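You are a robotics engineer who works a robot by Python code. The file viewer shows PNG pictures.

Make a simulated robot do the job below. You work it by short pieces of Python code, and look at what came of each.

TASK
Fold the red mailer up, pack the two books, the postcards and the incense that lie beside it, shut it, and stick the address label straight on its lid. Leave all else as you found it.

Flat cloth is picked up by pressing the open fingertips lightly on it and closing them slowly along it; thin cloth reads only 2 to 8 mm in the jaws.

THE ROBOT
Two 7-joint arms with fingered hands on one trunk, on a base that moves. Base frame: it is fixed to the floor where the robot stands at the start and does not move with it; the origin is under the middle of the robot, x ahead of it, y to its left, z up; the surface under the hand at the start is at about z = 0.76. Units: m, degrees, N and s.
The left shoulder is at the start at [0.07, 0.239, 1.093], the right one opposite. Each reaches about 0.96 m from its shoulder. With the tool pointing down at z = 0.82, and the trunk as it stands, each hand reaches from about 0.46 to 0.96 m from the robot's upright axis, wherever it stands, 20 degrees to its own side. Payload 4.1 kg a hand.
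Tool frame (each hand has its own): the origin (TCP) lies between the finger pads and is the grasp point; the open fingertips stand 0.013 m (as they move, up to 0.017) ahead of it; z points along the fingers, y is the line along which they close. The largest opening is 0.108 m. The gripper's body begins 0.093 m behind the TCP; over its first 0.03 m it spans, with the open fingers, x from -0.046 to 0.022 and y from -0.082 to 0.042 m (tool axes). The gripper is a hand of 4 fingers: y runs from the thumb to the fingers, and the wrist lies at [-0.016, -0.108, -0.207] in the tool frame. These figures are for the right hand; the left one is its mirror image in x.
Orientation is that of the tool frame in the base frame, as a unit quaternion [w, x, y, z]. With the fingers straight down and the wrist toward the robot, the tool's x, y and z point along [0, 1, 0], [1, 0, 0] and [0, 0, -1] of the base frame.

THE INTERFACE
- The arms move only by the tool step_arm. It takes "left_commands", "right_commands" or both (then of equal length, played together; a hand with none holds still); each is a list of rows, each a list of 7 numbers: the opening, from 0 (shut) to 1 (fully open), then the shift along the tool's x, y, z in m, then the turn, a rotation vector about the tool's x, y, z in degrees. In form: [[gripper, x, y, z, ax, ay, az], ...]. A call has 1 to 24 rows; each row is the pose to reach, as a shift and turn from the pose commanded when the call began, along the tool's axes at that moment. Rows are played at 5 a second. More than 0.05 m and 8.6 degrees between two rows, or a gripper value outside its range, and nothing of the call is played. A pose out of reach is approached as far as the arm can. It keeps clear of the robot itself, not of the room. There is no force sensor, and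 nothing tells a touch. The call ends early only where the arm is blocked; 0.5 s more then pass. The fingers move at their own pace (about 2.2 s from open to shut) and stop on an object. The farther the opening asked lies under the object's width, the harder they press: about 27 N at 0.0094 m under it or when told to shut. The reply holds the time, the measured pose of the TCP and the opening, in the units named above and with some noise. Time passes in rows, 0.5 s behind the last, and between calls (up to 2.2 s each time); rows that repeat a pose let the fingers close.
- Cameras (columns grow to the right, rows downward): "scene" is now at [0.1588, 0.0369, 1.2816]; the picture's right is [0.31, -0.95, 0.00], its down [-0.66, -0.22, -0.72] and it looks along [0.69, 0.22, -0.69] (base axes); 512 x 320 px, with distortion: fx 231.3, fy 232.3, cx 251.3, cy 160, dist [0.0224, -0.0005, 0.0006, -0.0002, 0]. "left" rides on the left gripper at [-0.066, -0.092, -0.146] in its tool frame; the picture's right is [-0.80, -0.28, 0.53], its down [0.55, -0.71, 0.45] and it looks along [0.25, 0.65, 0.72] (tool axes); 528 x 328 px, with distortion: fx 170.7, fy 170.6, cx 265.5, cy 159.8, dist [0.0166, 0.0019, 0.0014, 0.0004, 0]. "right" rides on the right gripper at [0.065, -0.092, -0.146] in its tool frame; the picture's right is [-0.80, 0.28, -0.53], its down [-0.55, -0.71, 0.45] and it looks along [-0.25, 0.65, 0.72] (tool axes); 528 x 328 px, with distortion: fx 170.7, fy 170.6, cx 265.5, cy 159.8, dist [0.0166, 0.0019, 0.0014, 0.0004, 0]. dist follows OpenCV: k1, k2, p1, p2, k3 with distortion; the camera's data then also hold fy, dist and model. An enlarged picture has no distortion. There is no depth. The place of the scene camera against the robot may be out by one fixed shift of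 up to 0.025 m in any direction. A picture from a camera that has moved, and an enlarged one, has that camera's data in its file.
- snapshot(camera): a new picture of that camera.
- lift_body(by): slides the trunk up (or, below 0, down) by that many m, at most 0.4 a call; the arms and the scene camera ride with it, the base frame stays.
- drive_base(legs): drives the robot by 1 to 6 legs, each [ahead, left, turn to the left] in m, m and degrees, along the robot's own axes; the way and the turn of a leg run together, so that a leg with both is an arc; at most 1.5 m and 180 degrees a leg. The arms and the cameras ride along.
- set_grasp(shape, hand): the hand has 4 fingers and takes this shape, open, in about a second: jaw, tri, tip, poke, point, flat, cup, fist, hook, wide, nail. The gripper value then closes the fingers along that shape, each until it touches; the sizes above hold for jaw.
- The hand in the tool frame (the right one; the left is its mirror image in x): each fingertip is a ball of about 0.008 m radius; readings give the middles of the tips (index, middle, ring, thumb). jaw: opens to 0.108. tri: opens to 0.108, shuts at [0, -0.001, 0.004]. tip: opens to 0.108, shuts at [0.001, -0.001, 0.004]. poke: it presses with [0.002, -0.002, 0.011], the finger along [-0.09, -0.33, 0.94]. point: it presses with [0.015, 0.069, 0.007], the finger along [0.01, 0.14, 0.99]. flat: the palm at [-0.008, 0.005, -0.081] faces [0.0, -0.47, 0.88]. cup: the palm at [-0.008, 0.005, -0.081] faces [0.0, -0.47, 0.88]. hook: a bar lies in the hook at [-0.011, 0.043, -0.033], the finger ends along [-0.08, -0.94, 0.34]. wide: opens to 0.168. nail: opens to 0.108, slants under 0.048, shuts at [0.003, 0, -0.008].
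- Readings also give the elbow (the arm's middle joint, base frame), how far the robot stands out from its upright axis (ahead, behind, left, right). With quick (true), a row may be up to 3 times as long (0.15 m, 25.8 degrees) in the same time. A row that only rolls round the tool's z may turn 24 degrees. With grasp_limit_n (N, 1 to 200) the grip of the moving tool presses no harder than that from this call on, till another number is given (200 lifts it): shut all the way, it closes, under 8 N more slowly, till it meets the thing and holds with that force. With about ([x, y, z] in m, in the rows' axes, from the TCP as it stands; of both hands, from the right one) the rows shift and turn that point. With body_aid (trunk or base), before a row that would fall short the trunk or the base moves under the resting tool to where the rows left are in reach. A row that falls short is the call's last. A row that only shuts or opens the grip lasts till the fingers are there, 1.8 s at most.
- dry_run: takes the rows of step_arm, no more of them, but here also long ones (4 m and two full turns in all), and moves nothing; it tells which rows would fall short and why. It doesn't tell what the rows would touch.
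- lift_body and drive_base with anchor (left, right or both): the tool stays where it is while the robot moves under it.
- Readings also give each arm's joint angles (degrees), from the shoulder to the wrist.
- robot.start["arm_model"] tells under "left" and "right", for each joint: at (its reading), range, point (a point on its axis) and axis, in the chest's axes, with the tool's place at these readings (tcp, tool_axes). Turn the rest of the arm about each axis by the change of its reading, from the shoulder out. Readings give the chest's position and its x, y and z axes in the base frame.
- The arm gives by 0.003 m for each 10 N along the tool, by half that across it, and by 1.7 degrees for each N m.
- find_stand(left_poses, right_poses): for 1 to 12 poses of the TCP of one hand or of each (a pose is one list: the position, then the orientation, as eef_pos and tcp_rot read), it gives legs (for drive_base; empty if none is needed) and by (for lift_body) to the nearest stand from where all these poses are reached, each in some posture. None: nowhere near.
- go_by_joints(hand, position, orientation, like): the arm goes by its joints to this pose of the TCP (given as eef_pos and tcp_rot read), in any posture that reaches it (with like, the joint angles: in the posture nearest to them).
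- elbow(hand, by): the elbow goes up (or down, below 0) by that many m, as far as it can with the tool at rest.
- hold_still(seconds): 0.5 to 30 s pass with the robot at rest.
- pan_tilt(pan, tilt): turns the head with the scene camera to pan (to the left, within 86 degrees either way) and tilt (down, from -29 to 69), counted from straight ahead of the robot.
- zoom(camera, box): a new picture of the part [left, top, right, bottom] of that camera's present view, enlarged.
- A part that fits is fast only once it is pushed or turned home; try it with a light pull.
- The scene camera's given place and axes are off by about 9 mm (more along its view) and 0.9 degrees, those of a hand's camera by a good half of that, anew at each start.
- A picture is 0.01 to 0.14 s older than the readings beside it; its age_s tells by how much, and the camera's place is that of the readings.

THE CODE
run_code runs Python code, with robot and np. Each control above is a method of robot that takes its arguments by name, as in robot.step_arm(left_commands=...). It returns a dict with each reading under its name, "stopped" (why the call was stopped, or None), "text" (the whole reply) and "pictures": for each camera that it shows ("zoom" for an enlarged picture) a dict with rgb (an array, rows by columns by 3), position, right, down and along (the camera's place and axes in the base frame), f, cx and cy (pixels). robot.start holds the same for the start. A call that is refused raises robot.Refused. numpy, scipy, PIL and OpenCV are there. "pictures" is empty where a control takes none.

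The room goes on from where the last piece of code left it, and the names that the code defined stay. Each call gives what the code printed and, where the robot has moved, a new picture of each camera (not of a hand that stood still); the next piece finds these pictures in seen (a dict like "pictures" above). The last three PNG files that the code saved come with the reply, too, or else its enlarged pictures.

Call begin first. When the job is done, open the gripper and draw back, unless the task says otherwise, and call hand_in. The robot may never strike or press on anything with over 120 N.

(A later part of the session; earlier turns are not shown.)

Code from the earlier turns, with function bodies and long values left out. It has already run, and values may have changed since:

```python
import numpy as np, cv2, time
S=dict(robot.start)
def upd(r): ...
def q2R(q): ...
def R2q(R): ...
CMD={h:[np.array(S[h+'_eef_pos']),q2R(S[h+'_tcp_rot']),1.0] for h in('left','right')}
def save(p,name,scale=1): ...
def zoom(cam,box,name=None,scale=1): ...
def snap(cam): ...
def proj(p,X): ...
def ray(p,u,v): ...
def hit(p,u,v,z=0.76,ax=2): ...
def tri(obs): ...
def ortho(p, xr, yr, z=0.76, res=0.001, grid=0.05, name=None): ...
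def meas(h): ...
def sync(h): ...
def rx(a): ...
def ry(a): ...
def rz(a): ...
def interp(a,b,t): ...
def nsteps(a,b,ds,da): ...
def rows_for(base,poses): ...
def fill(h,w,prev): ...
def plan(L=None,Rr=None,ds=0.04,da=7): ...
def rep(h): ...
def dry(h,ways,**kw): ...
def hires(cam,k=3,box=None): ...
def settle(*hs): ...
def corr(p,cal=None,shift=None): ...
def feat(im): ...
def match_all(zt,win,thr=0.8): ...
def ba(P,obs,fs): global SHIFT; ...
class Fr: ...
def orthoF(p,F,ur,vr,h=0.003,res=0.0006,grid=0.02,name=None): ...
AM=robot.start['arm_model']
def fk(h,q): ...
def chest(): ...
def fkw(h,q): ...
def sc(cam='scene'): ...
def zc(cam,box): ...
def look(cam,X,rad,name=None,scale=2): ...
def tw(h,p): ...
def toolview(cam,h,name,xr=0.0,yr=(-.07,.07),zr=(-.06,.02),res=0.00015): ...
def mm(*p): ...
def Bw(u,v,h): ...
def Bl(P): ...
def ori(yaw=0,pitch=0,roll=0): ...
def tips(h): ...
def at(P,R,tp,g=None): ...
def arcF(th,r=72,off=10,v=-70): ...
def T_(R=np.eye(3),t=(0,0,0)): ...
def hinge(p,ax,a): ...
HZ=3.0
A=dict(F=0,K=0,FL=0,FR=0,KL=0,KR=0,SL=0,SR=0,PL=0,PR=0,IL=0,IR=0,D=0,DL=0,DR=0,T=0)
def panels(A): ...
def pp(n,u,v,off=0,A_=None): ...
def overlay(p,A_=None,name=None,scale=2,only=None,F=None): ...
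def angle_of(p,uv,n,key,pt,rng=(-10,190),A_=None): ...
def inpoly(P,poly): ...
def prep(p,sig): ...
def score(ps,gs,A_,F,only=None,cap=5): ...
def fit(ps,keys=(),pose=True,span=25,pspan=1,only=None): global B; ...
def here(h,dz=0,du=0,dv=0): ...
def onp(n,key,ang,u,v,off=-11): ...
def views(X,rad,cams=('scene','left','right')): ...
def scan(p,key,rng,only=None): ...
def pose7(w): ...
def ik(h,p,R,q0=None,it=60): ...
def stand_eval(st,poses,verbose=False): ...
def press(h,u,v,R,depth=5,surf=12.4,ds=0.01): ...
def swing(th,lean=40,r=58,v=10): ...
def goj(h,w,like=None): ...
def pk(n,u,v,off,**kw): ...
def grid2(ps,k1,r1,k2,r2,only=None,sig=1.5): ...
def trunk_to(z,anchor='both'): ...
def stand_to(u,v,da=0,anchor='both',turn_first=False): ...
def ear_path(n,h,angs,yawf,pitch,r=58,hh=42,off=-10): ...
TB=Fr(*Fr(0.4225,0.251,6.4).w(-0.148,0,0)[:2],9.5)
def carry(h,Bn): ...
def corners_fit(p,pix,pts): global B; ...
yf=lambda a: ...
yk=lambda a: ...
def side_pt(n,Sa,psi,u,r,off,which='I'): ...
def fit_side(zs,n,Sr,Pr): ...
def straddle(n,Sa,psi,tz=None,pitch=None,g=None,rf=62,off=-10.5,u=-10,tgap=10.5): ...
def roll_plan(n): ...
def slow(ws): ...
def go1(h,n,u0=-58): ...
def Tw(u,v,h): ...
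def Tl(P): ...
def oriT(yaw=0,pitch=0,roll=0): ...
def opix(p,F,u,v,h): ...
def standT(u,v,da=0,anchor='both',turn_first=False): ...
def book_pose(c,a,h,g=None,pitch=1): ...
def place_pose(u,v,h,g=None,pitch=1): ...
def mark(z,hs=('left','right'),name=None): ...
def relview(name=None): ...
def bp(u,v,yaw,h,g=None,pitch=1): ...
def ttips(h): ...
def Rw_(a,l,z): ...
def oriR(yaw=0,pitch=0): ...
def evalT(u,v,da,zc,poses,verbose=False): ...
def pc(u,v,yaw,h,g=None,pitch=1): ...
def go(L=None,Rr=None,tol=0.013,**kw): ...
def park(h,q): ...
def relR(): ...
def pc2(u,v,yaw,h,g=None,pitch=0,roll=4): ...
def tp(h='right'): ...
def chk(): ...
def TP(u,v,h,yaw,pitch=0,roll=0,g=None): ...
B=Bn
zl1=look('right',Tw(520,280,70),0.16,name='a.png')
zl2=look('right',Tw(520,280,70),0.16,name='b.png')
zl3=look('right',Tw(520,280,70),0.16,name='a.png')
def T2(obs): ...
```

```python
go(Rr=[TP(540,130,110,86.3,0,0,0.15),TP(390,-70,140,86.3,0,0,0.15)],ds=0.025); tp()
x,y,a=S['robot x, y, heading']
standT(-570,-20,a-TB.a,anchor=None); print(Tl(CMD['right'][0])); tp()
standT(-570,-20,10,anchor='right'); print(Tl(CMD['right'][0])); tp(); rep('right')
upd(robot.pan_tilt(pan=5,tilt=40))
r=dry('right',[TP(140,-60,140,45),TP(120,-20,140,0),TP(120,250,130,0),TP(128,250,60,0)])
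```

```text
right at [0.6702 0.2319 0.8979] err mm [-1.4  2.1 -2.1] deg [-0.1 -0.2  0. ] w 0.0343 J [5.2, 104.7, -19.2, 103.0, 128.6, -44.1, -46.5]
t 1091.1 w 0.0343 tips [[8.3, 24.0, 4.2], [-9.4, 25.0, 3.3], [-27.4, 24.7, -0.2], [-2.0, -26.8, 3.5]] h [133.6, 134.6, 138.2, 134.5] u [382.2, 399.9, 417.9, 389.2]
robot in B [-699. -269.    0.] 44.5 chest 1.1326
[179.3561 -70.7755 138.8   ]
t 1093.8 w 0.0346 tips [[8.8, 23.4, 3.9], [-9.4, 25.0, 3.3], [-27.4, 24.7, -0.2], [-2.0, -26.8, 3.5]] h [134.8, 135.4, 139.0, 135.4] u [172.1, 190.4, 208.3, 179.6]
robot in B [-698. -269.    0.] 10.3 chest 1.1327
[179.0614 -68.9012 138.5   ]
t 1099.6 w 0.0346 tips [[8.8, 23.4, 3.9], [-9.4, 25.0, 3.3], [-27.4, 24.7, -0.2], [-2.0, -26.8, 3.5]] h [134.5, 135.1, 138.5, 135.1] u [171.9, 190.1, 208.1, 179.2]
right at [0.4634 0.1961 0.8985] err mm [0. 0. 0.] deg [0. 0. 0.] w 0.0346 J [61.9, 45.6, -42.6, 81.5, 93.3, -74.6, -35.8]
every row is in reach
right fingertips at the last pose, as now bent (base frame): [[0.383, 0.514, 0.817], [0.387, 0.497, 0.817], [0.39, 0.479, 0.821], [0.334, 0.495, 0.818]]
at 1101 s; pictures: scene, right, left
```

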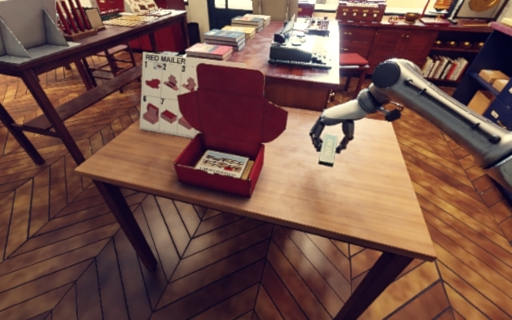

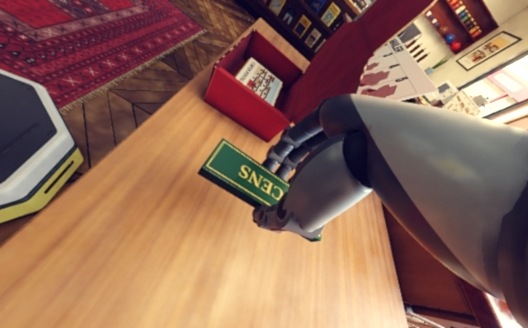

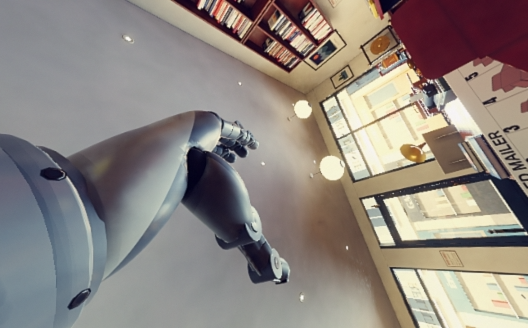

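```python
go(Rr=[TP(140,-60,140,45),TP(120,-20,140,0)],ds=0.03); tp()
standT(-570,200,10,anchor=None); print(Tl(CMD['right'][0])); tp()
go(Rr=[TP(130,258,110,0)],ds=0.02)
upd(robot.pan_tilt(pan=-8,tilt=40))
overlay(sc('scene'),name='a.png')
z=look('right',Bw(0,0,60),0.16,name='b.png')
```

```text
right at [0.3974 0.2353 0.9   ] err mm [0.3 0.7 0. ] deg [-0.2 -0.1 -0.1] w 0.0337 J [55.5, 37.4, -51.1, 110.6, 32.2, -99.0, 75.9]
t 1104.6 w 0.0337 tips [[8.8, 23.4, 3.9], [-9.4, 25.0, 3.3], [-28.1, 25.4, 0.1], [-2.0, -26.8, 3.5]] h [136.1, 136.8, 140.0, 136.5] u [143.9, 145.4, 145.8, 93.6]
robot in B [-698.  -50.    0.] 10.1 chest 1.1364
[120.5281 195.0799 141.5   ]
t 1107.4 w 0.0345 tips [[8.8, 23.4, 3.9], [-9.4, 25.0, 3.3], [-28.1, 25.4, 0.1], [-2.0, -26.8, 3.5]] h [137.6, 138.2, 141.5, 138.0] u [144.0, 145.5, 145.8, 93.7]
right at [0.3598 0.5129 0.8695] err mm [-1.3  2.5 -0.5] deg [-0.1 -0.1 -0.3] w 0.0345 J [58.0, 28.5, -55.6, 102.2, 27.7, -97.9, 78.2]
at 1110 s; pictures: scene, right, left, a.png, b.png
```

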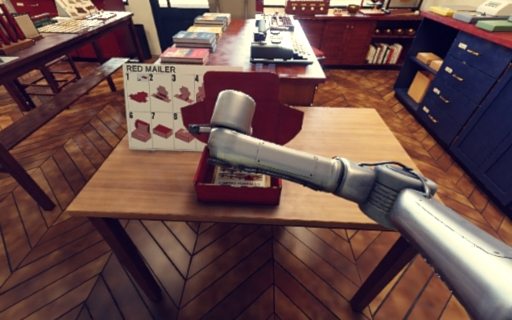

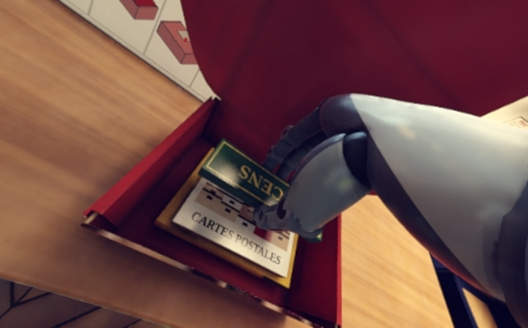

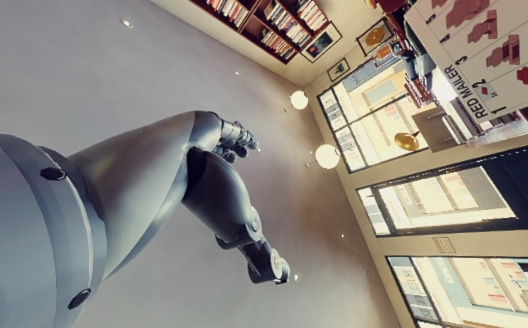

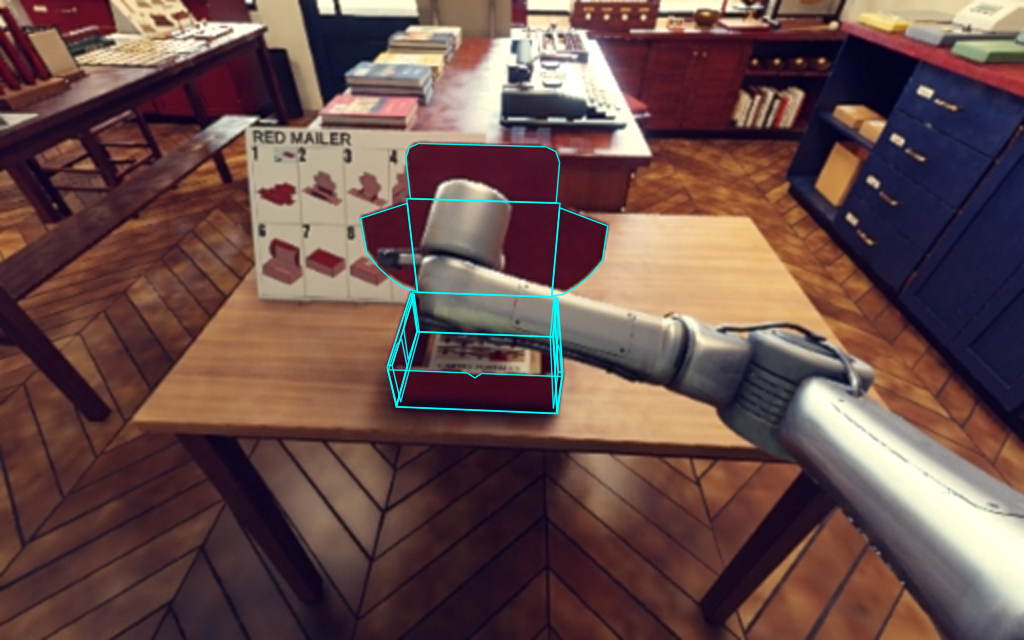

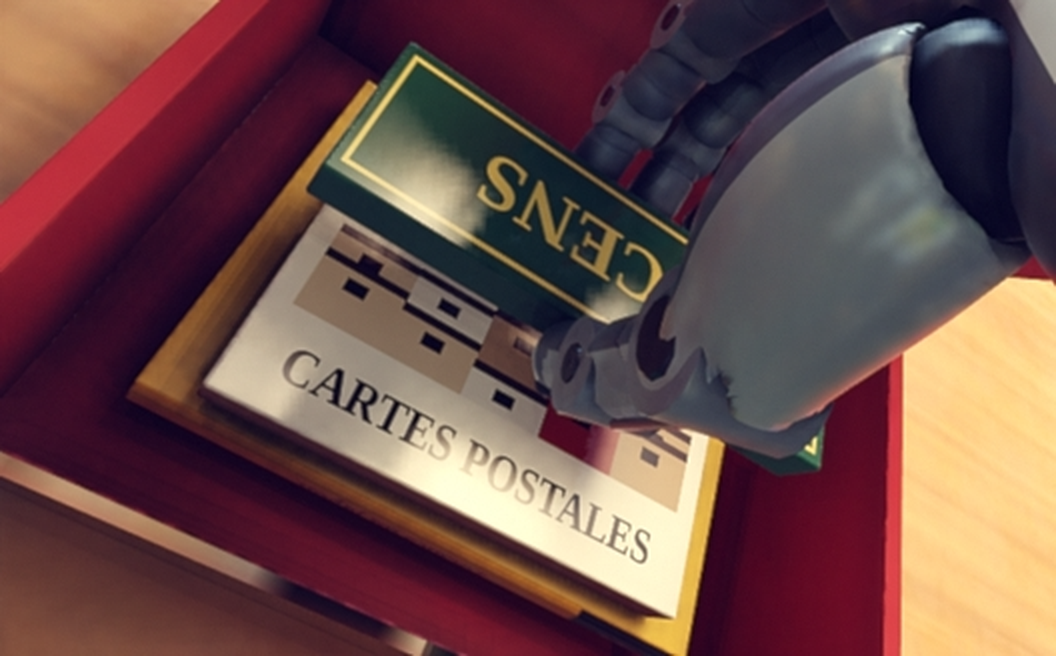

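```python
go(Rr=[TP(131,256,70,0)],ds=0.012)
for hh in (64,61,59,57,55):
    go(Rr=[TP(131,256,hh,0)],ds=0.008)
    p,R=meas('right')
    if (p-CMD['right'][0])[2]>0.0015: break
print(hh); tp()
go(Rr=[TP(131,256,hh+2,0,0,0,0.55)]); upd(robot.hold_still(seconds=0.8)); tp()
go(Rr=[TP(131,256,90,0),TP(120,250,140,0)],ds=0.02)
z=look('right',Bw(0,0,60),0.16,name='b.png')
go(Rr=[TP(100,0,160,0)],ds=0.03); settle('right')
z=look('scene',Bw(0,0,120),0.26,name='a.png')
```

```text
right at [0.3598 0.5112 0.8288] err mm [-2.6  2.6 -1.2] deg [-0.1 -0.1 -0.3] w 0.0363 J [55.4, 28.4, -58.2, 100.1, 25.0, -93.7, 79.1]
right at [0.3615 0.5116 0.8227] err mm [-0.9  3.  -1.3] deg [-0.1  0.1 -0.3] w 0.0363 J [55.0, 28.2, -58.5, 99.6, 24.6, -93.1, 79.1]
right at [0.3619 0.5106 0.8205] err mm [-0.5  2.  -0.5] deg [-0.1 -0.1 -0.3] w 0.0363 J [54.8, 28.2, -58.6, 99.5, 24.4, -92.9, 79.1]
right at [0.3615 0.51   0.8182] err mm [-0.9  1.4 -0.8] deg [-0.1 -0.1 -0.3] w 0.0363 J [54.6, 28.2, -58.7, 99.4, 24.2, -92.6, 79.1]
right at [0.3619 0.5121 0.8157] err mm [-0.5  3.5 -1.3] deg [-0.1  0.1 -0.3] w 0.0346 J [54.5, 28.1, -58.7, 99.2, 24.1, -92.4, 79.1]
right at [0.3618 0.5118 0.8153] err mm [-0.6  3.2  0.3] deg [-0.1  0.1 -0.3] w 0.0356 J [54.4, 28.1, -58.7, 99.2, 24.1, -92.3, 79.1]
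55
t 1114.8 w 0.0356 tips [[9.0, 24.0, 3.5], [-9.7, 25.2, 4.0], [-28.4, 24.5, 0.4], [-2.8, -27.8, 2.7]] h [51.8, 51.3, 54.9, 52.6] u [155.0, 156.1, 155.3, 103.1]
right at [0.3614 0.5121 0.8155] err mm [-1.   3.5 -1.5] deg [-0.1 -0.1 -0.3] w 0.0381 J [54.4, 28.1, -58.7, 99.3, 24.0, -92.6, 79.1]
t 1116.5 w 0.0593 tips [[9.0, 37.3, 4.4], [-9.8, 36.9, 4.0], [-26.5, 37.8, -0.3], [-4.0, -38.5, 3.6]] h [51.9, 52.4, 56.7, 52.7] u [167.6, 167.1, 167.9, 91.7]
right at [0.3515 0.5031 0.8998] err mm [-1.   2.2 -0.2] deg [-0.1 -0.1 -0.3] w 0.0593 J [59.2, 30.1, -53.8, 106.4, 30.1, -101.7, 78.6]
right at [0.3745 0.2533 0.9213] err mm [0.4 2.3 1.3] deg [-0.1 -0.2 -0.1] w 0.0596 J [39.9, 61.7, -35.5, 126.1, 41.6, -91.7, 67.6]
at 1121 s; pictures: scene, right, b.png, a.png
```

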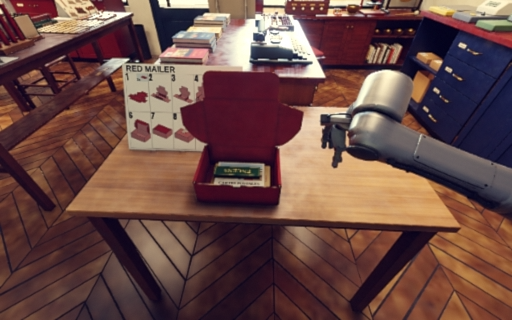

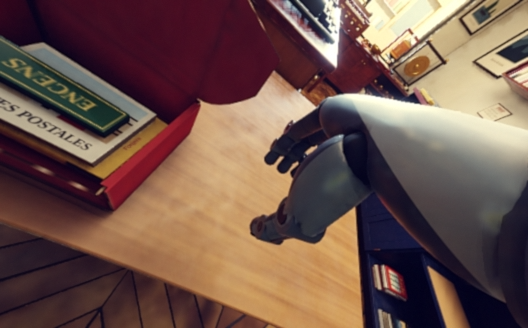

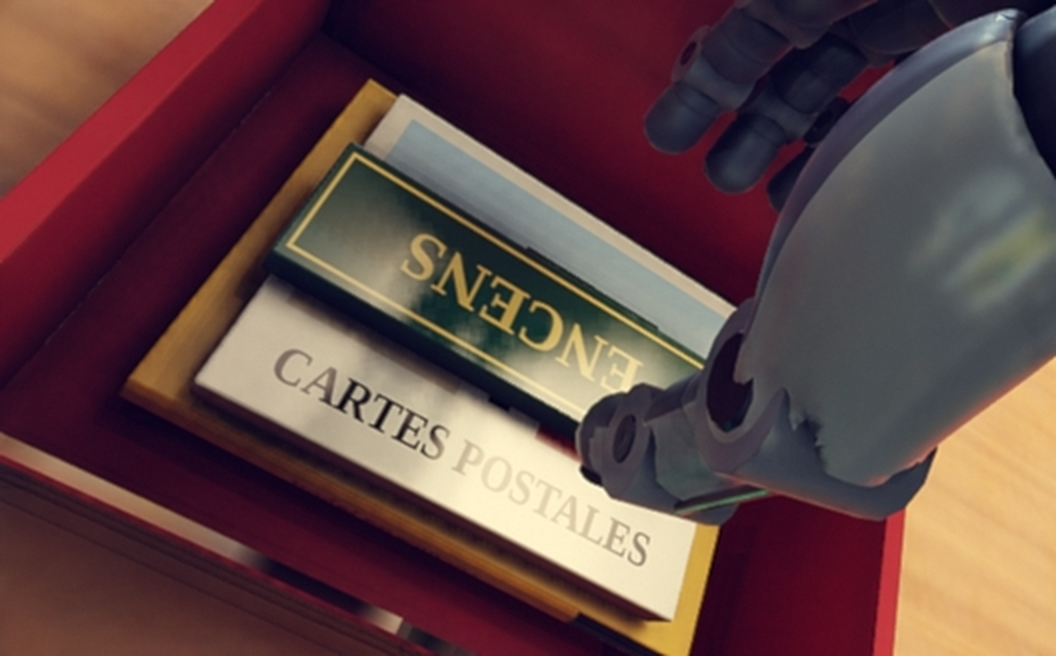

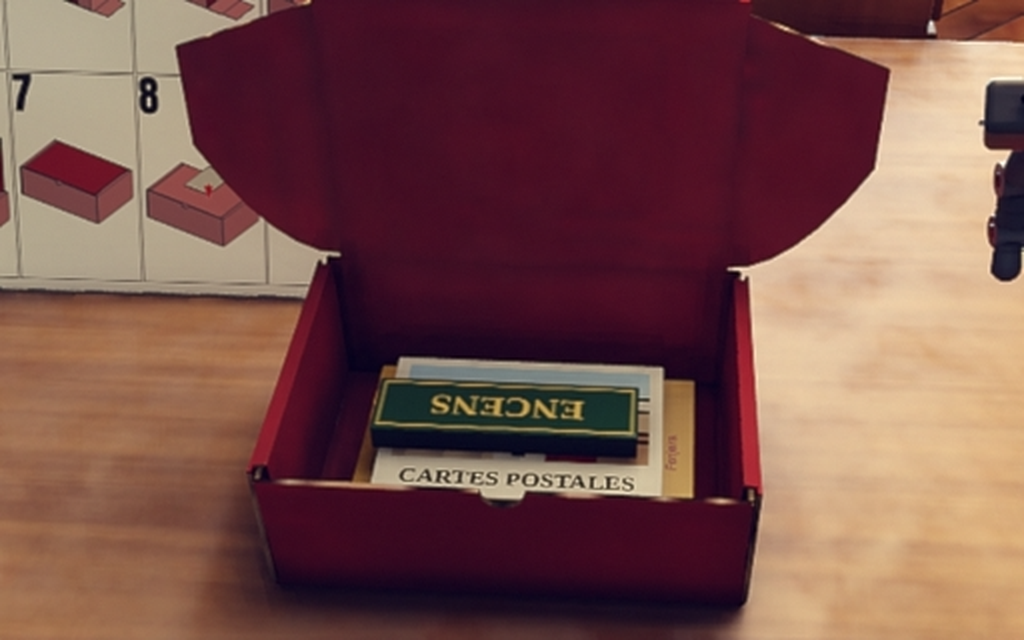

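```python
print(A)
zs=look('scene',Bw(0,0,150),0.33)
overlay(zs,name='a.png')
```

```text
{'F': 88, 'K': 85, 'FL': 90, 'FR': 90, 'KL': 90, 'KR': 90, 'SL': 90, 'SR': 90, 'PL': 90, 'PR': 90, 'IL': 90, 'IR': 90, 'D': 0, 'DL': 0, 'DR': 0, 'T': 0}
at 1121 s; pictures: a.png
```

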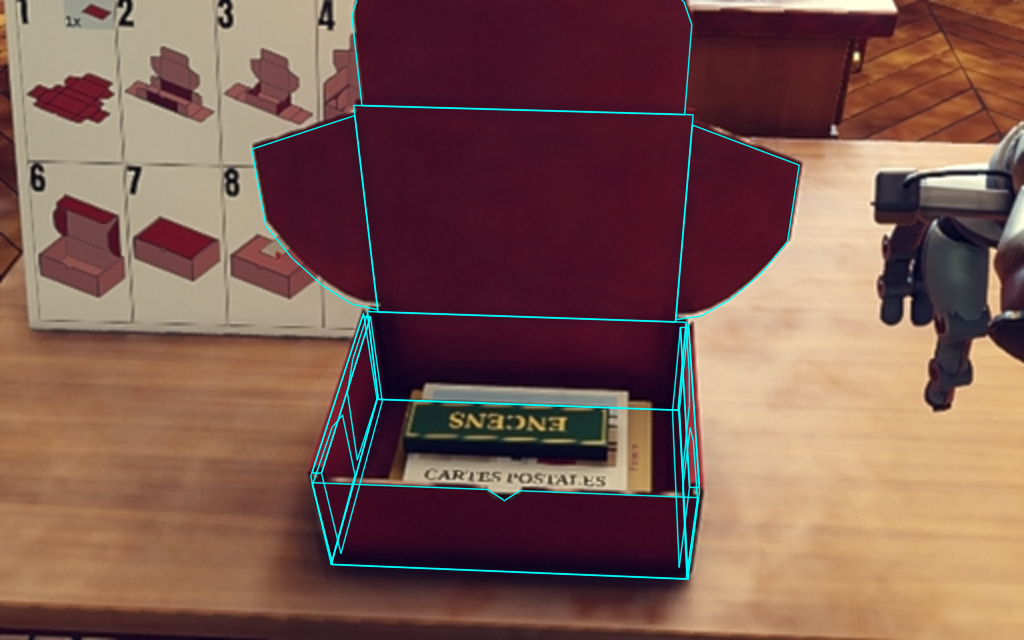

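```python
def onpanel(n,u,v,zdir,ysign,g=None,tp=np.zeros(3),**kw):
    """hand riding on panel n at flat (u,v); zdir = finger direction in flat (u,v); ysign=+1: fingers on the inner face"""
    T,_=panels({**A,**kw}); M=T[n]
    z=np.array([zdir[0],zdir[1],0.]); z/=np.linalg.norm(z); y=np.array([0,0,float(ysign)]); x=np.cross(y,z)
    R=B.R@M[:3,:3]@np.stack([x,y,z],1)
    return (Bw(*(M@np.array([u,v,HZ,1]))[:3])-R@tp,R,g)
def ik_best(h,w,c,C,n=6):
    lim=np.array(AM[h]['range']); out=[]
    seeds=[[69,76,-66,108,58,-68,67],[56,64,-88,81,-3,56,59],[60,50,-47,100,90,-68,-17],[40,40,-60,100,-60,40,60],[30,60,-30,100,60,60,-60],[60,60,-70,90,0,0,0]]
    for s in seeds:
        q,e=ik(h,C.T@(w[0]-c),C.T@w[1],s,60)
        if e<0.003: out.append(q)
    return out
def margin(h,q):
    lim=np.array(AM[h]['range']); m=np.minimum(q-lim[:,0],lim[:,1]-q); m[3]=min(q[3]-20,144-q[3]); return m.min()
def track(h,ws,st=None):
    """best worst-margin along the poses; st=(u,v,da,zc) in TB"""
    c,C=chest()
    if st is not None:
        x,y,a=S['robot x, y, heading']; P=Tw(st[0],st[1],0); t=TB.a+st[2]-a
        c=np.array([P[0],P[1],0])+rz(t)@(c-[x,y,0]); c[2]=st[3]; C=rz(t)@C
    best=(-999,None)
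    for q in ik_best(h,ws[0],c,C):
        ms=[];qs=[]
        for w in ws:
            q2,e=ik(h,C.T@(w[0]-c),C.T@w[1],q,25)
            ms.append(margin(h,q2) if e<0.003 and np.abs(q2-q).max()<60 else -99); qs.append(q2); q=q2
        if min(ms)>best[0]: best=(min(ms),qs)
    return best
import time
t0=time.time()
for be in (0,30,60,90):
    for ys in (-1,1):
        ws=[onpanel('DR',270,-165,(-np.sin(np.radians(be)),np.cos(np.radians(be))),ys,DR=a) for a in range(0,121,15)]
        out=[]
        for st in [(-570,200,10,1.13),(-570,250,0,1.13),(-520,350,0,1.13),(-520,150,20,1.13)]:
            m,qs=track('right',ws,st); out.append(round(m))
        print('DR right',be,ys,out)
print(time.time()-t0)
```

```text
DR right 0 -1 [-99, -99, 11, 6]
DR right 0 1 [-999, -999, -999, -999]
DR right 30 -1 [3, -99, 5, -99]
DR right 30 1 [-999, -999, -999, 5]
DR right 60 -1 [-99, -99, -99, -99]
DR right 60 1 [-999, -999, -999, -999]
DR right 90 -1 [-99, -99, 10, -99]
DR right 90 1 [-999, -999, -999, -999]
21.72062063217163
at 1121 s; pictures: none, as the robot has not moved
```

```python
t0=time.time()
for be in (0,30,60):
    for ys in (-1,1):
        ws=[onpanel('T',375,-88,(-np.sin(np.radians(be)),np.cos(np.radians(be))),ys,T=a) for a in range(0,113,14)]
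        out=[]
        for st in [(-570,200,10,1.13),(-570,250,0,1.13),(-520,250,0,1.05),(-570,250,0,1.25)]:
            m,qs=track('right',ws,st); out.append(round(m))
        print('T right',be,ys,out)
print(time.time()-t0)
```

```text
T right 0 -1 [13, -99, 30, -99]
T right 0 1 [-999, -999, -999, -999]
T right 30 -1 [39, 39, 34, 0]
T right 30 1 [-999, -999, -999, -999]
T right 60 -1 [21, 23, 23, 22]
T right 60 1 [-999, -999, -999, -999]
14.114975452423096
at 1121 s; pictures: none, as the robot has not moved
```

```python
def tk(a,g=None,back=0,be=30,u=378,v=-86):
    zd=np.array([-np.sin(np.radians(be)),np.cos(np.radians(be))])
    return onpanel('T',u-back*zd[0],v-back*zd[1],zd,-1,g,T=a)
ws=[tk(a) for a in range(0,113,14)]
m,qs=track('right',ws)
for w,q in zip(ws,qs):
    p,R,pts=fkw('right',q); print(np.round(q),'tcp',np.round(Bl(w[0])),'wrist',np.round(Bl(w[0]+w[1]@[-0.016,-0.108,-0.207])),'cam',np.round(Bl(w[0]+w[1]@[0.065,-0.092,-0.146])),'elb',np.round(Bl(pts[3])))
print(Bl(CMD['right'][0]))
r=dry('right',[(Bw(20,-260,280),ori(0,0,30),0.4),tk(0,0.4,70),tk(0,0.4)]+[tk(a) for a in range(14,113,14)]+[tk(85),tk(85,0.4,70)])
```

```text
[ 73.  66. -69.  98.  77. -25.  91.] tcp [109. -86. 297.] wrist [   9. -273.  396.] cam [  28. -180.  434.] elb [-250. -500.  396.]
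[ 57.  63. -54. 103.  49. -24.  98.] tcp [ 96. -86. 296.] wrist [ -24. -273.  368.] cam [ -15. -180.  410.] elb [-266. -512.  323.]
[ 44.  56. -40. 105.  32. -23.  92.] tcp [ 84. -86. 293.] wrist [ -50. -273.  333.] cam [ -51. -180.  376.] elb [-286. -504.  244.]
[ 36.  48. -32. 105.  19. -17.  83.] tcp [ 74. -86. 287.] wrist [ -67. -273.  293.] cam [ -78. -180.  335.] elb [-309. -483.  180.]
[ 30.  41. -27. 102.  11.  -6.  74.] tcp [ 65. -86. 278.] wrist [ -73. -273.  251.] cam [ -94. -180.  288.] elb [-332. -458.  132.]
[ 27.  35. -24.  97.   5.   8.  64.] tcp [ 58. -86. 268.] wrist [ -69. -273.  208.] cam [ -98. -180.  239.] elb [-348. -432.  101.]
[ 26.  31. -22.  90.   2.  25.  54.] tcp [ 54. -86. 256.] wrist [ -54. -273.  167.] cam [ -90. -180.  190.] elb [-353. -409.   86.]
[ 28.  28. -22.  80.   0.  42.  43.] tcp [ 53. -86. 243.] wrist [ -31. -273.  131.] cam [ -71. -180.  145.] elb [-344. -390.   84.]
[ 32.  27. -25.  67.   1.  60.  33.] tcp [ 55. -86. 231.] wrist [   1. -273.  102.] cam [ -41. -180.  105.] elb [-322. -372.   96.]
[ -27.5732 -247.7469  159.9   ]
every row is in reach
right fingertips at the last pose, as now bent (base frame): [[0.402, 0.369, 1.058], [0.419, 0.362, 1.056], [0.434, 0.352, 1.054], [0.401, 0.361, 0.983]]
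at 1121 s; pictures: scene
```

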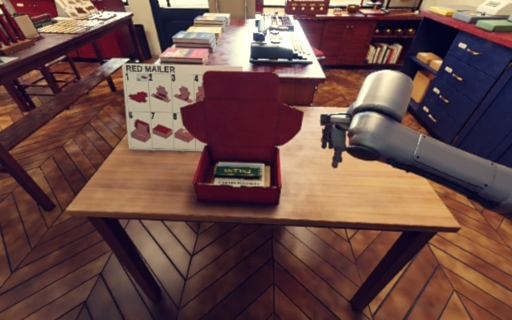

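```python
def tk(a,g=None,back=0,be=30,u=378,v=-82):
    zd=np.array([-np.sin(np.radians(be)),np.cos(np.radians(be))])
    return onpanel('T',u-back*zd[0],v-back*zd[1],zd,-1,g,T=a)
go(Rr=[(Bw(20,-260,280),ori(0,0,30),0.4),tk(0,0.4,80)],ds=0.03)
go(Rr=[tk(0,0.4,45)],ds=0.015)
z=look('right',Bw(108,-90,290),0.12); overlay(z,name='b.png',only=['T','D','DR'])
zs=look('scene',Bw(108,-90,290),0.16); overlay(zs,name='a.png',only=['T','D','DR'])
```

```text
right at [0.4947 0.3709 1.0958] err mm [-1.3 -0.6 -0.9] deg [ 0.1 -0.2  0.3] w 0.0441 J [49.5, 48.7, -12.8, 95.7, 72.8, -64.6, 68.7]
right at [0.4881 0.4022 1.0782] err mm [-1.4  1.  -1.1] deg [ 0.1 -0.1  0.2] w 0.0441 J [49.1, 45.9, -15.1, 97.0, 68.6, -63.1, 71.2]
at 1124 s; pictures: scene, right, b.png, a.png
```

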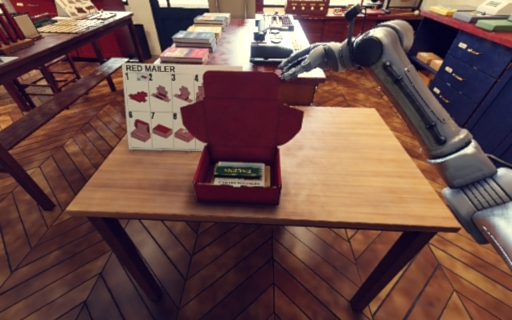

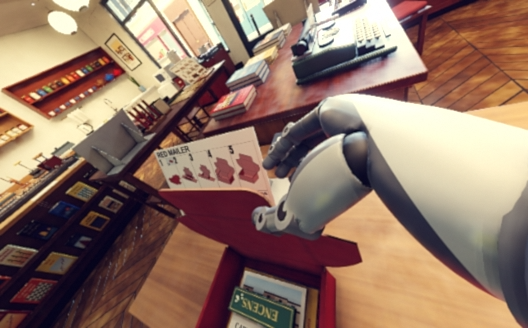

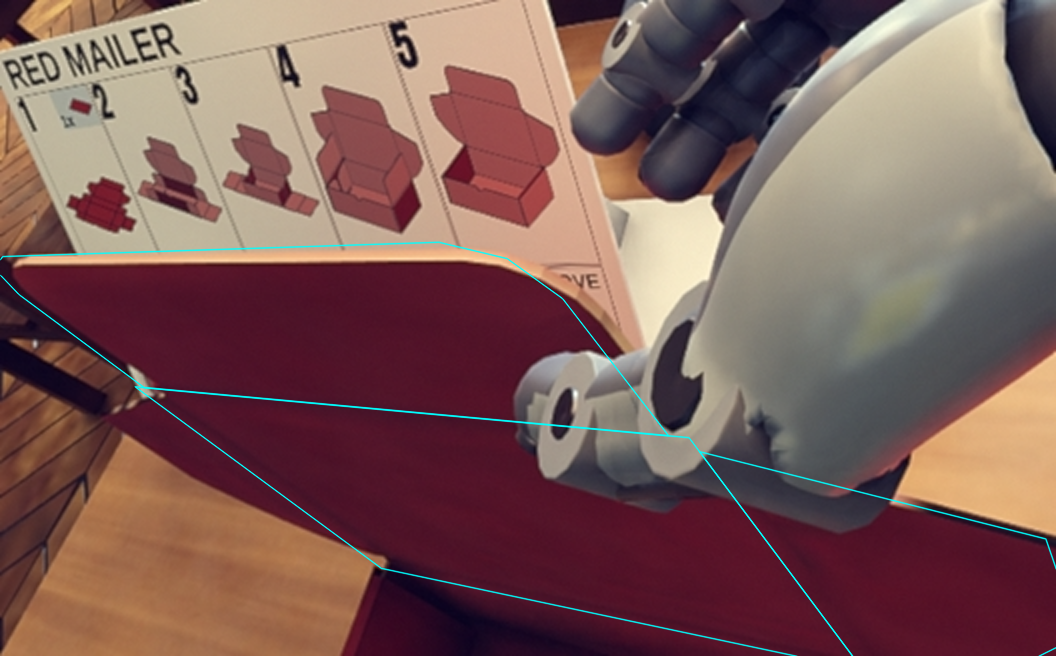

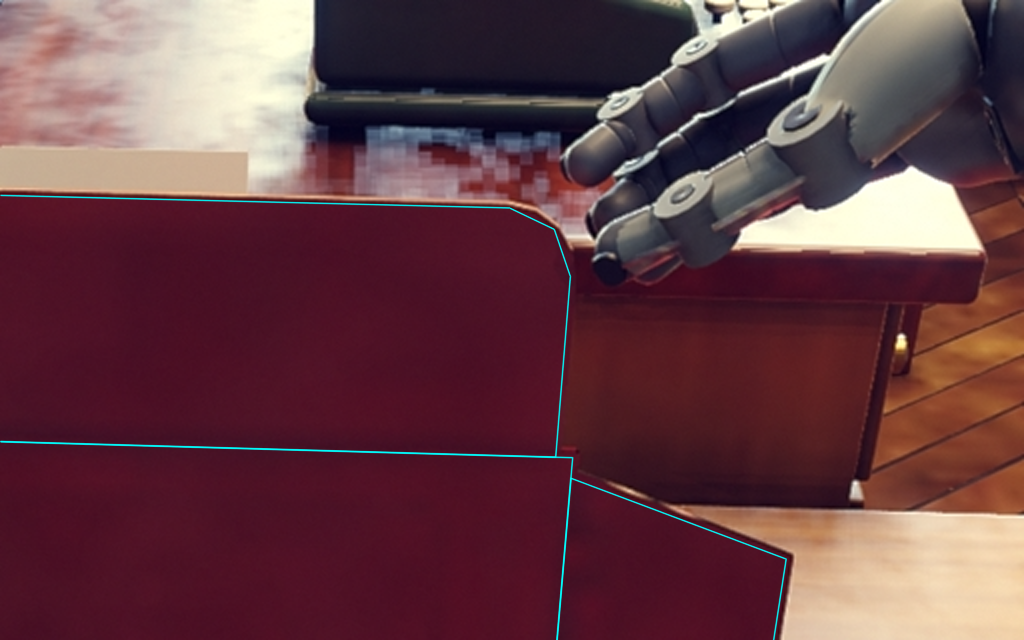

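```python
go(Rr=[tk(0,0.4,0)],ds=0.012)
go(Rr=[tk(0,0.0)],grasp_limit_n=8); upd(robot.hold_still(seconds=1.0)); tp()
go(Rr=[tk(a,0.0) for a in range(7,57,7)],da=7); tp()
A['T']=56
zs=look('scene',Bw(60,0,200),0.30); overlay(zs,name='a.png',only=['T','D','DR','DL','K'])
```

```text
right at [0.4788 0.4394 1.057 ] err mm [-2.4  0.1  0.1] deg [ 0.1 -0.1  0.2] w 0.0441 J [48.9, 41.9, -18.1, 97.6, 63.1, -61.4, 74.0]
right at [0.4787 0.4393 1.0567] err mm [-2.5  0.  -0.2] deg [ 0.3 -0.   0.3] w 0.0016 J [48.8, 41.9, -18.1, 97.6, 63.1, -61.3, 73.9]
t 1129.3 w 0.0008 tips [[8.9, 4.3, 4.4], [-10.3, 5.6, 3.8], [-27.1, 3.9, -0.8], [1.4, -11.1, 3.4]] h [302.0, 285.5, 273.4, 297.3] u [239.1, 239.0, 236.3, 223.2]
right at [0.4338 0.43   1.044 ] err mm [-3.9 -2.   5.8] deg [ 0.5 -0.3  0.2] w 0.0018 J [27.9, 35.0, -17.7, 108.9, 37.5, -15.6, 42.7]
t 1131.4 w 0.0018 tips [[9.8, 10.9, 5.8], [-10.3, 5.6, 3.8], [-27.6, 2.8, -1.4], [1.2, -7.2, 0.8]] h [296.1, 281.6, 271.6, 278.8] u [190.9, 200.4, 208.4, 183.5]
at 1131 s; pictures: scene, right, a.png
```

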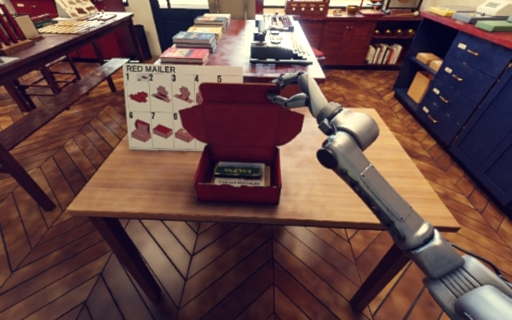

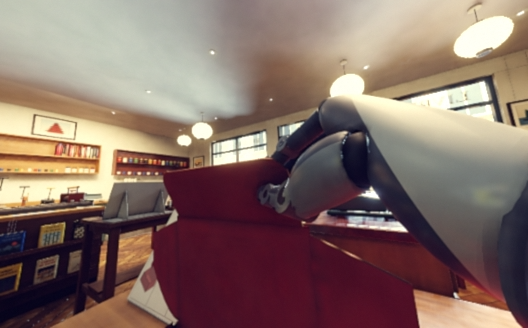

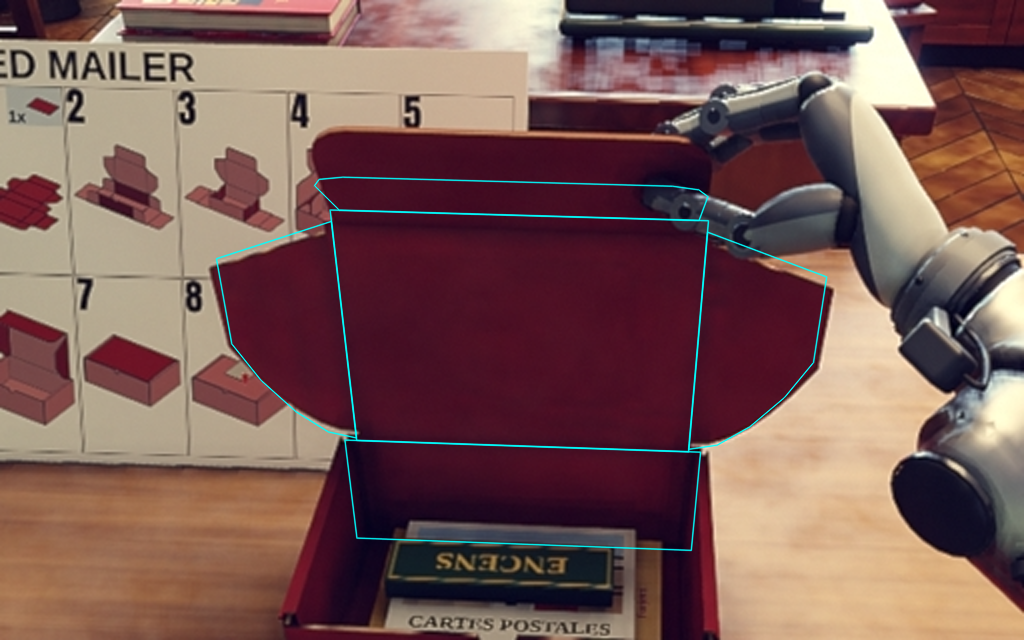

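```python
A['T']=20; A['D']=5
zr=look('right',Bw(80,0,260),0.2)
fit([zs,zr],('D','T'),False,span=12,only=['T','D','DR','DL'])
overlay(zs,name='a.png',only=['T','D','DR','DL','K']); overlay(zr,name='b.png',only=['T','D','DR','DL','K'])
T_,_=panels(A); 
for t in tips('right'): print(np.round(t),np.round(np.linalg.inv(T_['T'])@np.r_[t,1])[:3])
```

```text
moved [0 0 0] B [0.3604 0.5022] 9.5 {'D': 4.8, 'T': 29.6}
[ 63. -73. 296.] [384. -73.   3.]
[ 72. -85. 282.] [366. -85.   2.]
[ 80. -98. 272.] [354. -98.  -0.]
[ 55. -82. 279.] [372. -82.  18.]
at 1131 s; pictures: a.png, b.png
```

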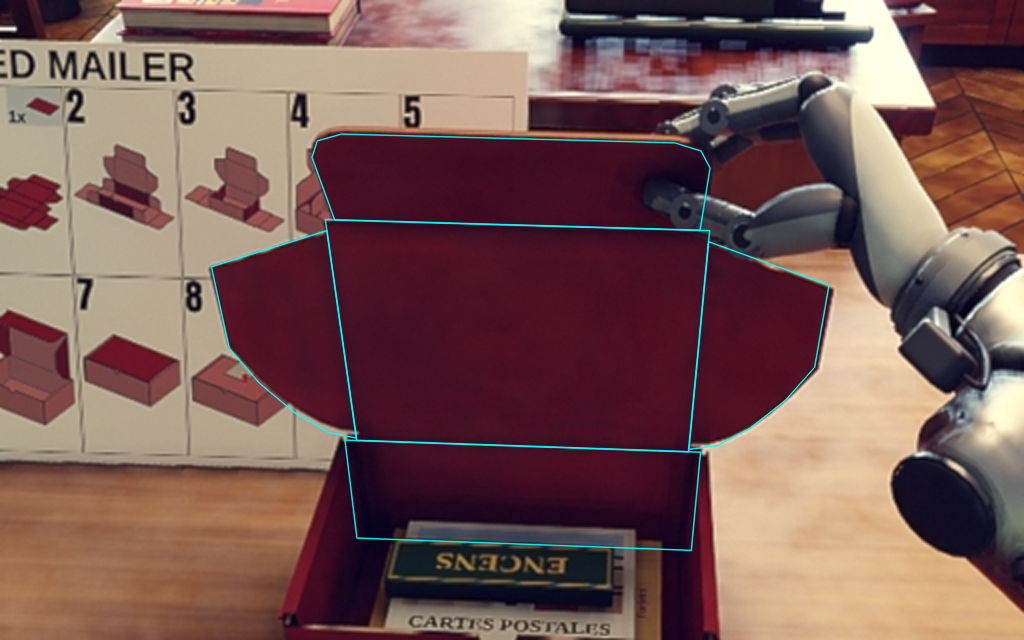

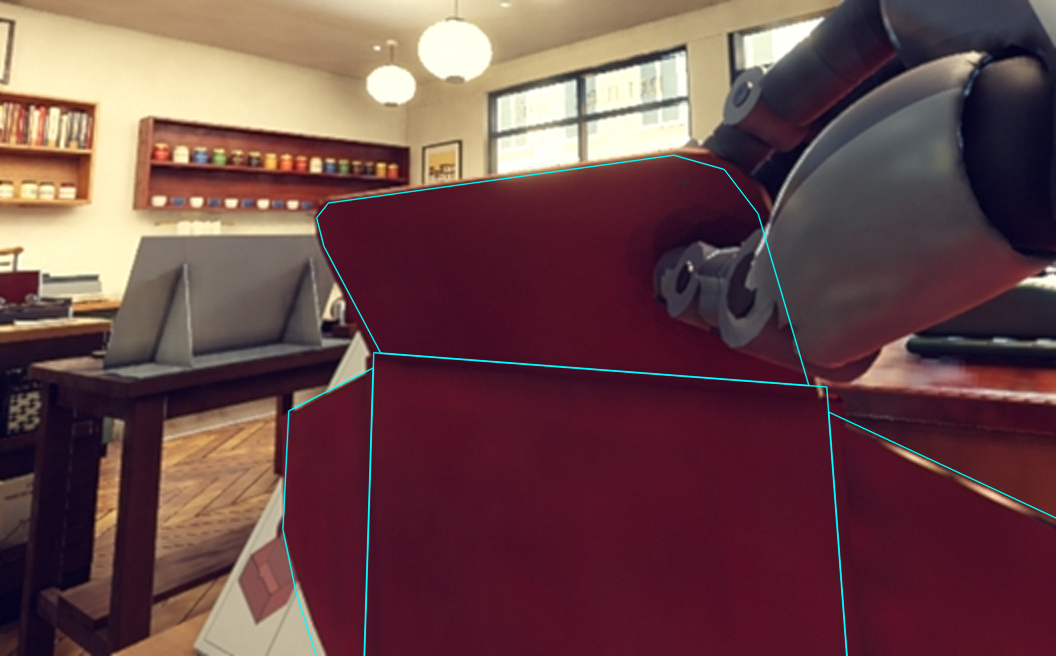

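```python
A['D']=0
upd(robot.hold_still(seconds=0.5)); rep('right')
go(Rr=[tk(56,0.0)],grasp_limit_n=20); upd(robot.hold_still(seconds=1.0)); rep('right'); tp()
for a in (63,70,77):
    go(Rr=[tk(a,0.0)]); 
    p,R=meas('right')
    if np.linalg.norm(p-CMD['right'][0])>0.010: break
tp()
zs=look('scene',Bw(60,0,200),0.30); zr=look('right',Bw(80,0,260),0.2)
overlay(zs,{**A,'T':a},name='a.png',only=['T','D','DR','DL','K']); overlay(zr,{**A,'T':a},name='b.png',only=['T','D','DR','DL','K'])
```

```text
right at [0.4334 0.4299 1.0438] err mm [-4.3 -2.1  5.6] deg [ 0.5 -0.3  0.2] w 0.0018 J [27.9, 35.1, -17.8, 108.9, 37.5, -15.5, 42.7]
Traceback (most recent call last):
  File "code145", line 3, in tk
    return onpanel('T',u-back*zd[0],v-back*zd[1],zd,-1,g,T=a)
  File "code142", line 3, in onpanel
    T,_=panels({**A,**kw}); M=T[n]
        ~~~~~~^^^^^^^^^^^^
  File "code23", line 11, in panels
    T['F']=hinge((-83,0),(0,1,0),A['F']); G['F']=[(-83,-119.5),(-83,119.5),(-167,119.5),(-167,10),(-157,0),(-167,-10),(-167,-119.5)]
           ~~~~~^^^^^^^^^^^^^^^^^^^^^^^^
  File "code23", line 5, in hinge
    R=Rot.from_rotvec(np.array(ax,float)*np.radians(a)).as_matrix(); p=np.array([p[0],p[1],HZ]); return T_(R,p-R@p)
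                                                                                                        ~~^^^^^^^^^
TypeError: 'dict' object is not callable
at 1132 s; pictures: scene
```

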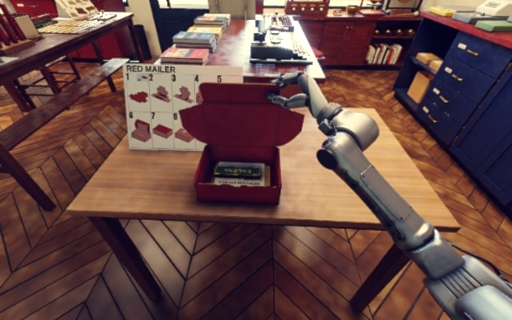

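```python
def T_(R,t):
    M=np.eye(4); M[:3,:3]=R; M[:3,3]=t; return M
print(np.round(Bl(tk(56)[0])),np.round(Bl(CMD['right'][0])))
go(Rr=[tk(56,0.0)],grasp_limit_n=20); upd(robot.hold_still(seconds=1.0)); rep('right'); tp()
for a in (63,70,77):
    go(Rr=[tk(a,0.0)]); 
    p,R=meas('right')
    if np.linalg.norm(p-CMD['right'][0])>0.010: break
tp()
zs=look('scene',Bw(60,0,200),0.30); zr=look('right',Bw(80,0,260),0.2)
overlay(zs,{**A,'T':a},name='a.png',only=['T','D','DR','DL','K']); overlay(zr,{**A,'T':a},name='b.png',only=['T','D','DR','DL','K'])
```

```text
[ 65. -82. 278.] [ 65. -82. 278.]
right at [0.4333 0.4302 1.043 ] err mm [-4.4 -1.8  4.8] deg [ 0.5 -0.2  0.1] w 0.0006 J [27.8, 34.9, -17.7, 108.9, 37.4, -15.7, 42.7]
right at [0.4332 0.4301 1.0429] err mm [-4.5 -1.9  4.7] deg [ 0.4 -0.2  0.1] w 0.0 J [27.8, 34.9, -17.7, 108.9, 37.4, -15.7, 42.7]
t 1133.6 w 0.0 tips [[10.2, 7.7, 5.4], [-9.0, 3.2, 3.1], [-26.9, 0.7, -1.9], [1.2, -8.0, 2.2]] h [292.8, 279.5, 269.4, 276.6] u [187.9, 197.2, 205.8, 182.9]
right at [0.4311 0.431  1.0389] err mm [-3.  -0.4  5.8] deg [ 0.6 -0.1  0.4] w 0.0 J [26.9, 36.3, -20.4, 107.3, 37.9, -6.2, 37.7]
right at [0.4282 0.4304 1.0313] err mm [-3.  -0.5  3.7] deg [ 0.3 -0.2  0. ] w 0.0 J [26.6, 37.4, -23.4, 105.0, 37.2, 2.7, 33.3]
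right at [0.4257 0.4286 1.0265] err mm [-3.2 -1.9  4.7] deg [ 0.4 -0.2 -0.1] w 0.0 J [26.9, 38.6, -27.0, 101.9, 35.9, 12.7, 30.0]
t 1136.1 w 0.0 tips [[10.3, 5.4, 5.1], [-9.0, 5.0, 3.2], [-27.1, 2.0, -0.3], [1.7, -9.3, 2.5]] h [273.7, 268.4, 261.2, 257.7] u [175.8, 190.7, 203.0, 177.2]
at 1136 s; pictures: scene, right, a.png, b.png
```

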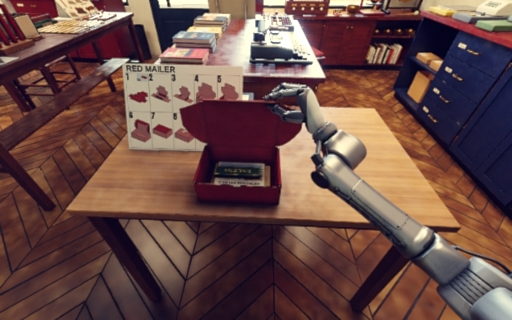

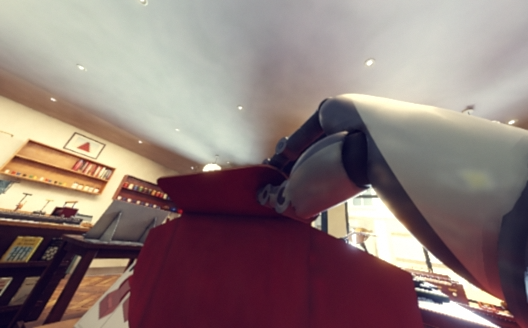

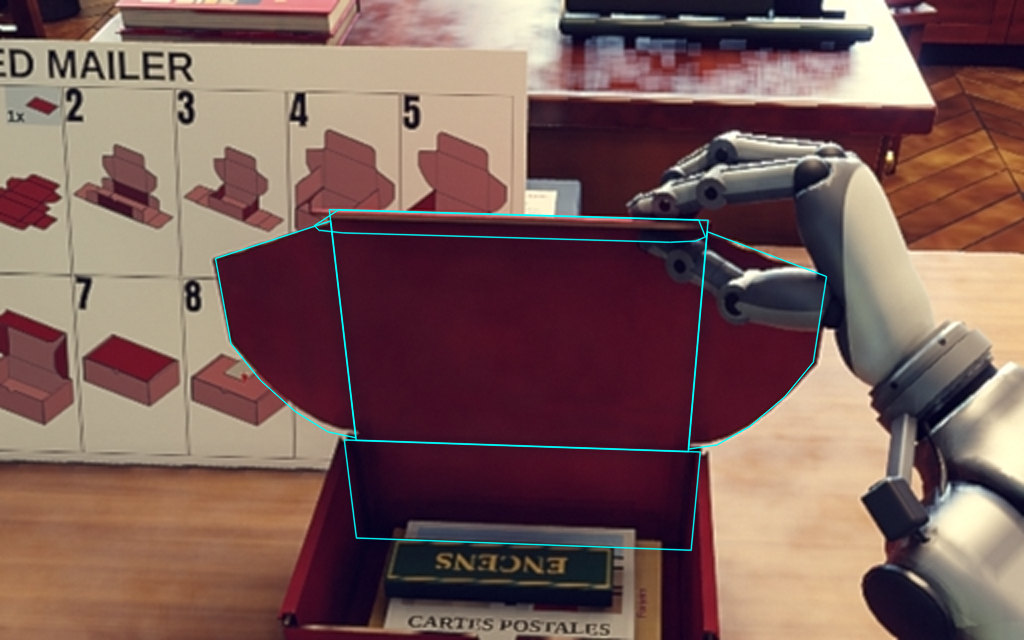

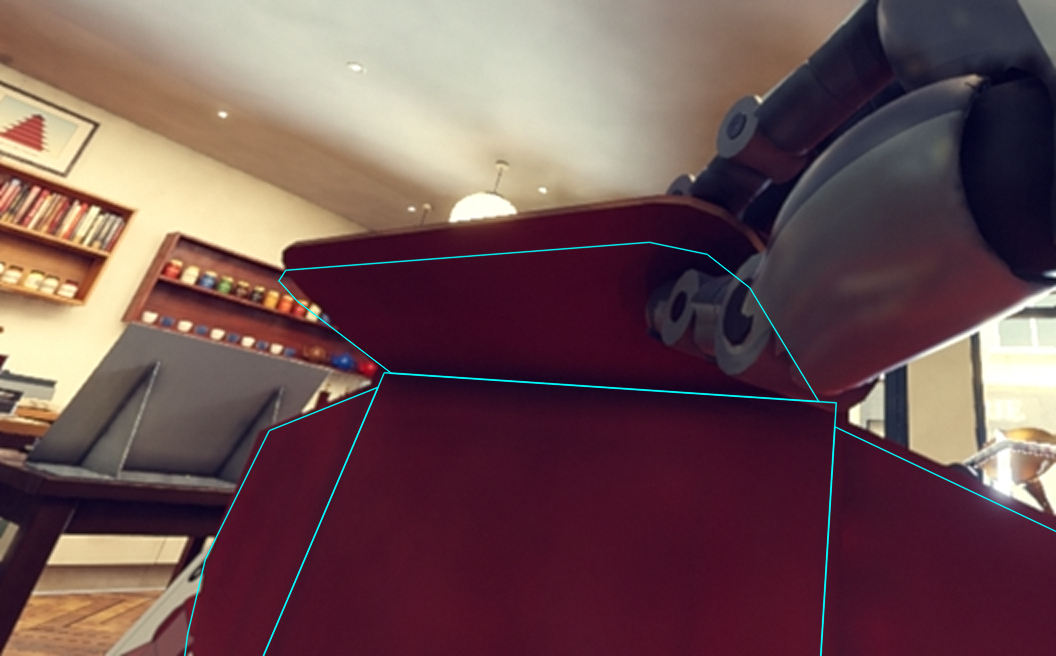

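```python
for a in (84,91,98,105,112):
    go(Rr=[tk(a,0.0)]); 
    p,R=meas('right')
    if np.linalg.norm(p-CMD['right'][0])>0.010: break
tp()
zs=look('scene',Bw(60,-80,160),0.34); zr=look('right',Bw(80,0,230),0.2)
overlay(zs,{**A,'T':a-8},name='a.png',only=['T','D','DR','DL','K']); overlay(zr,{**A,'T':a-8},name='b.png',only=['T','D','DR','DL','K'])
```

```text
right at [0.425  0.4295 1.0192] err mm [-2.4 -0.8  3.4] deg [ 0.4 -0.2  0.4] w 0.0 J [28.2, 39.9, -31.2, 97.5, 33.8, 23.0, 28.1]
right at [0.4237 0.429  1.0122] err mm [-2.9 -1.1  2.6] deg [ 0.4 -0.4  0.2] w 0.0 J [29.4, 39.8, -34.1, 92.8, 31.0, 32.2, 25.8]
right at [0.425  0.428  1.0061] err mm [-1.5 -2.1  2.7] deg [ 0.4 -0.5 -0. ] w 0.0 J [31.0, 39.1, -36.6, 87.3, 28.0, 41.5, 23.5]
right at [0.4248 0.4292 0.9992] err mm [-2.4 -1.   2. ] deg [ 0.4 -0.2  0.4] w 0.0 J [33.0, 38.2, -39.0, 81.1, 25.1, 50.5, 21.7]
right at [0.425  0.429  0.9923] err mm [-3.7 -1.5  1.1] deg [ 0.4 -0.2  0.1] w 0.0 J [35.1, 36.8, -40.8, 74.4, 22.5, 59.2, 19.2]
t 1139.7 w 0.0 tips [[10.5, 3.0, 3.4], [-9.0, 5.0, 3.2], [-26.9, 3.1, -0.9], [0.5, -9.9, 3.2]] h [233.0, 239.8, 241.9, 223.2] u [171.7, 187.1, 200.6, 183.7]
at 1140 s; pictures: scene, right, a.png, b.png
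```

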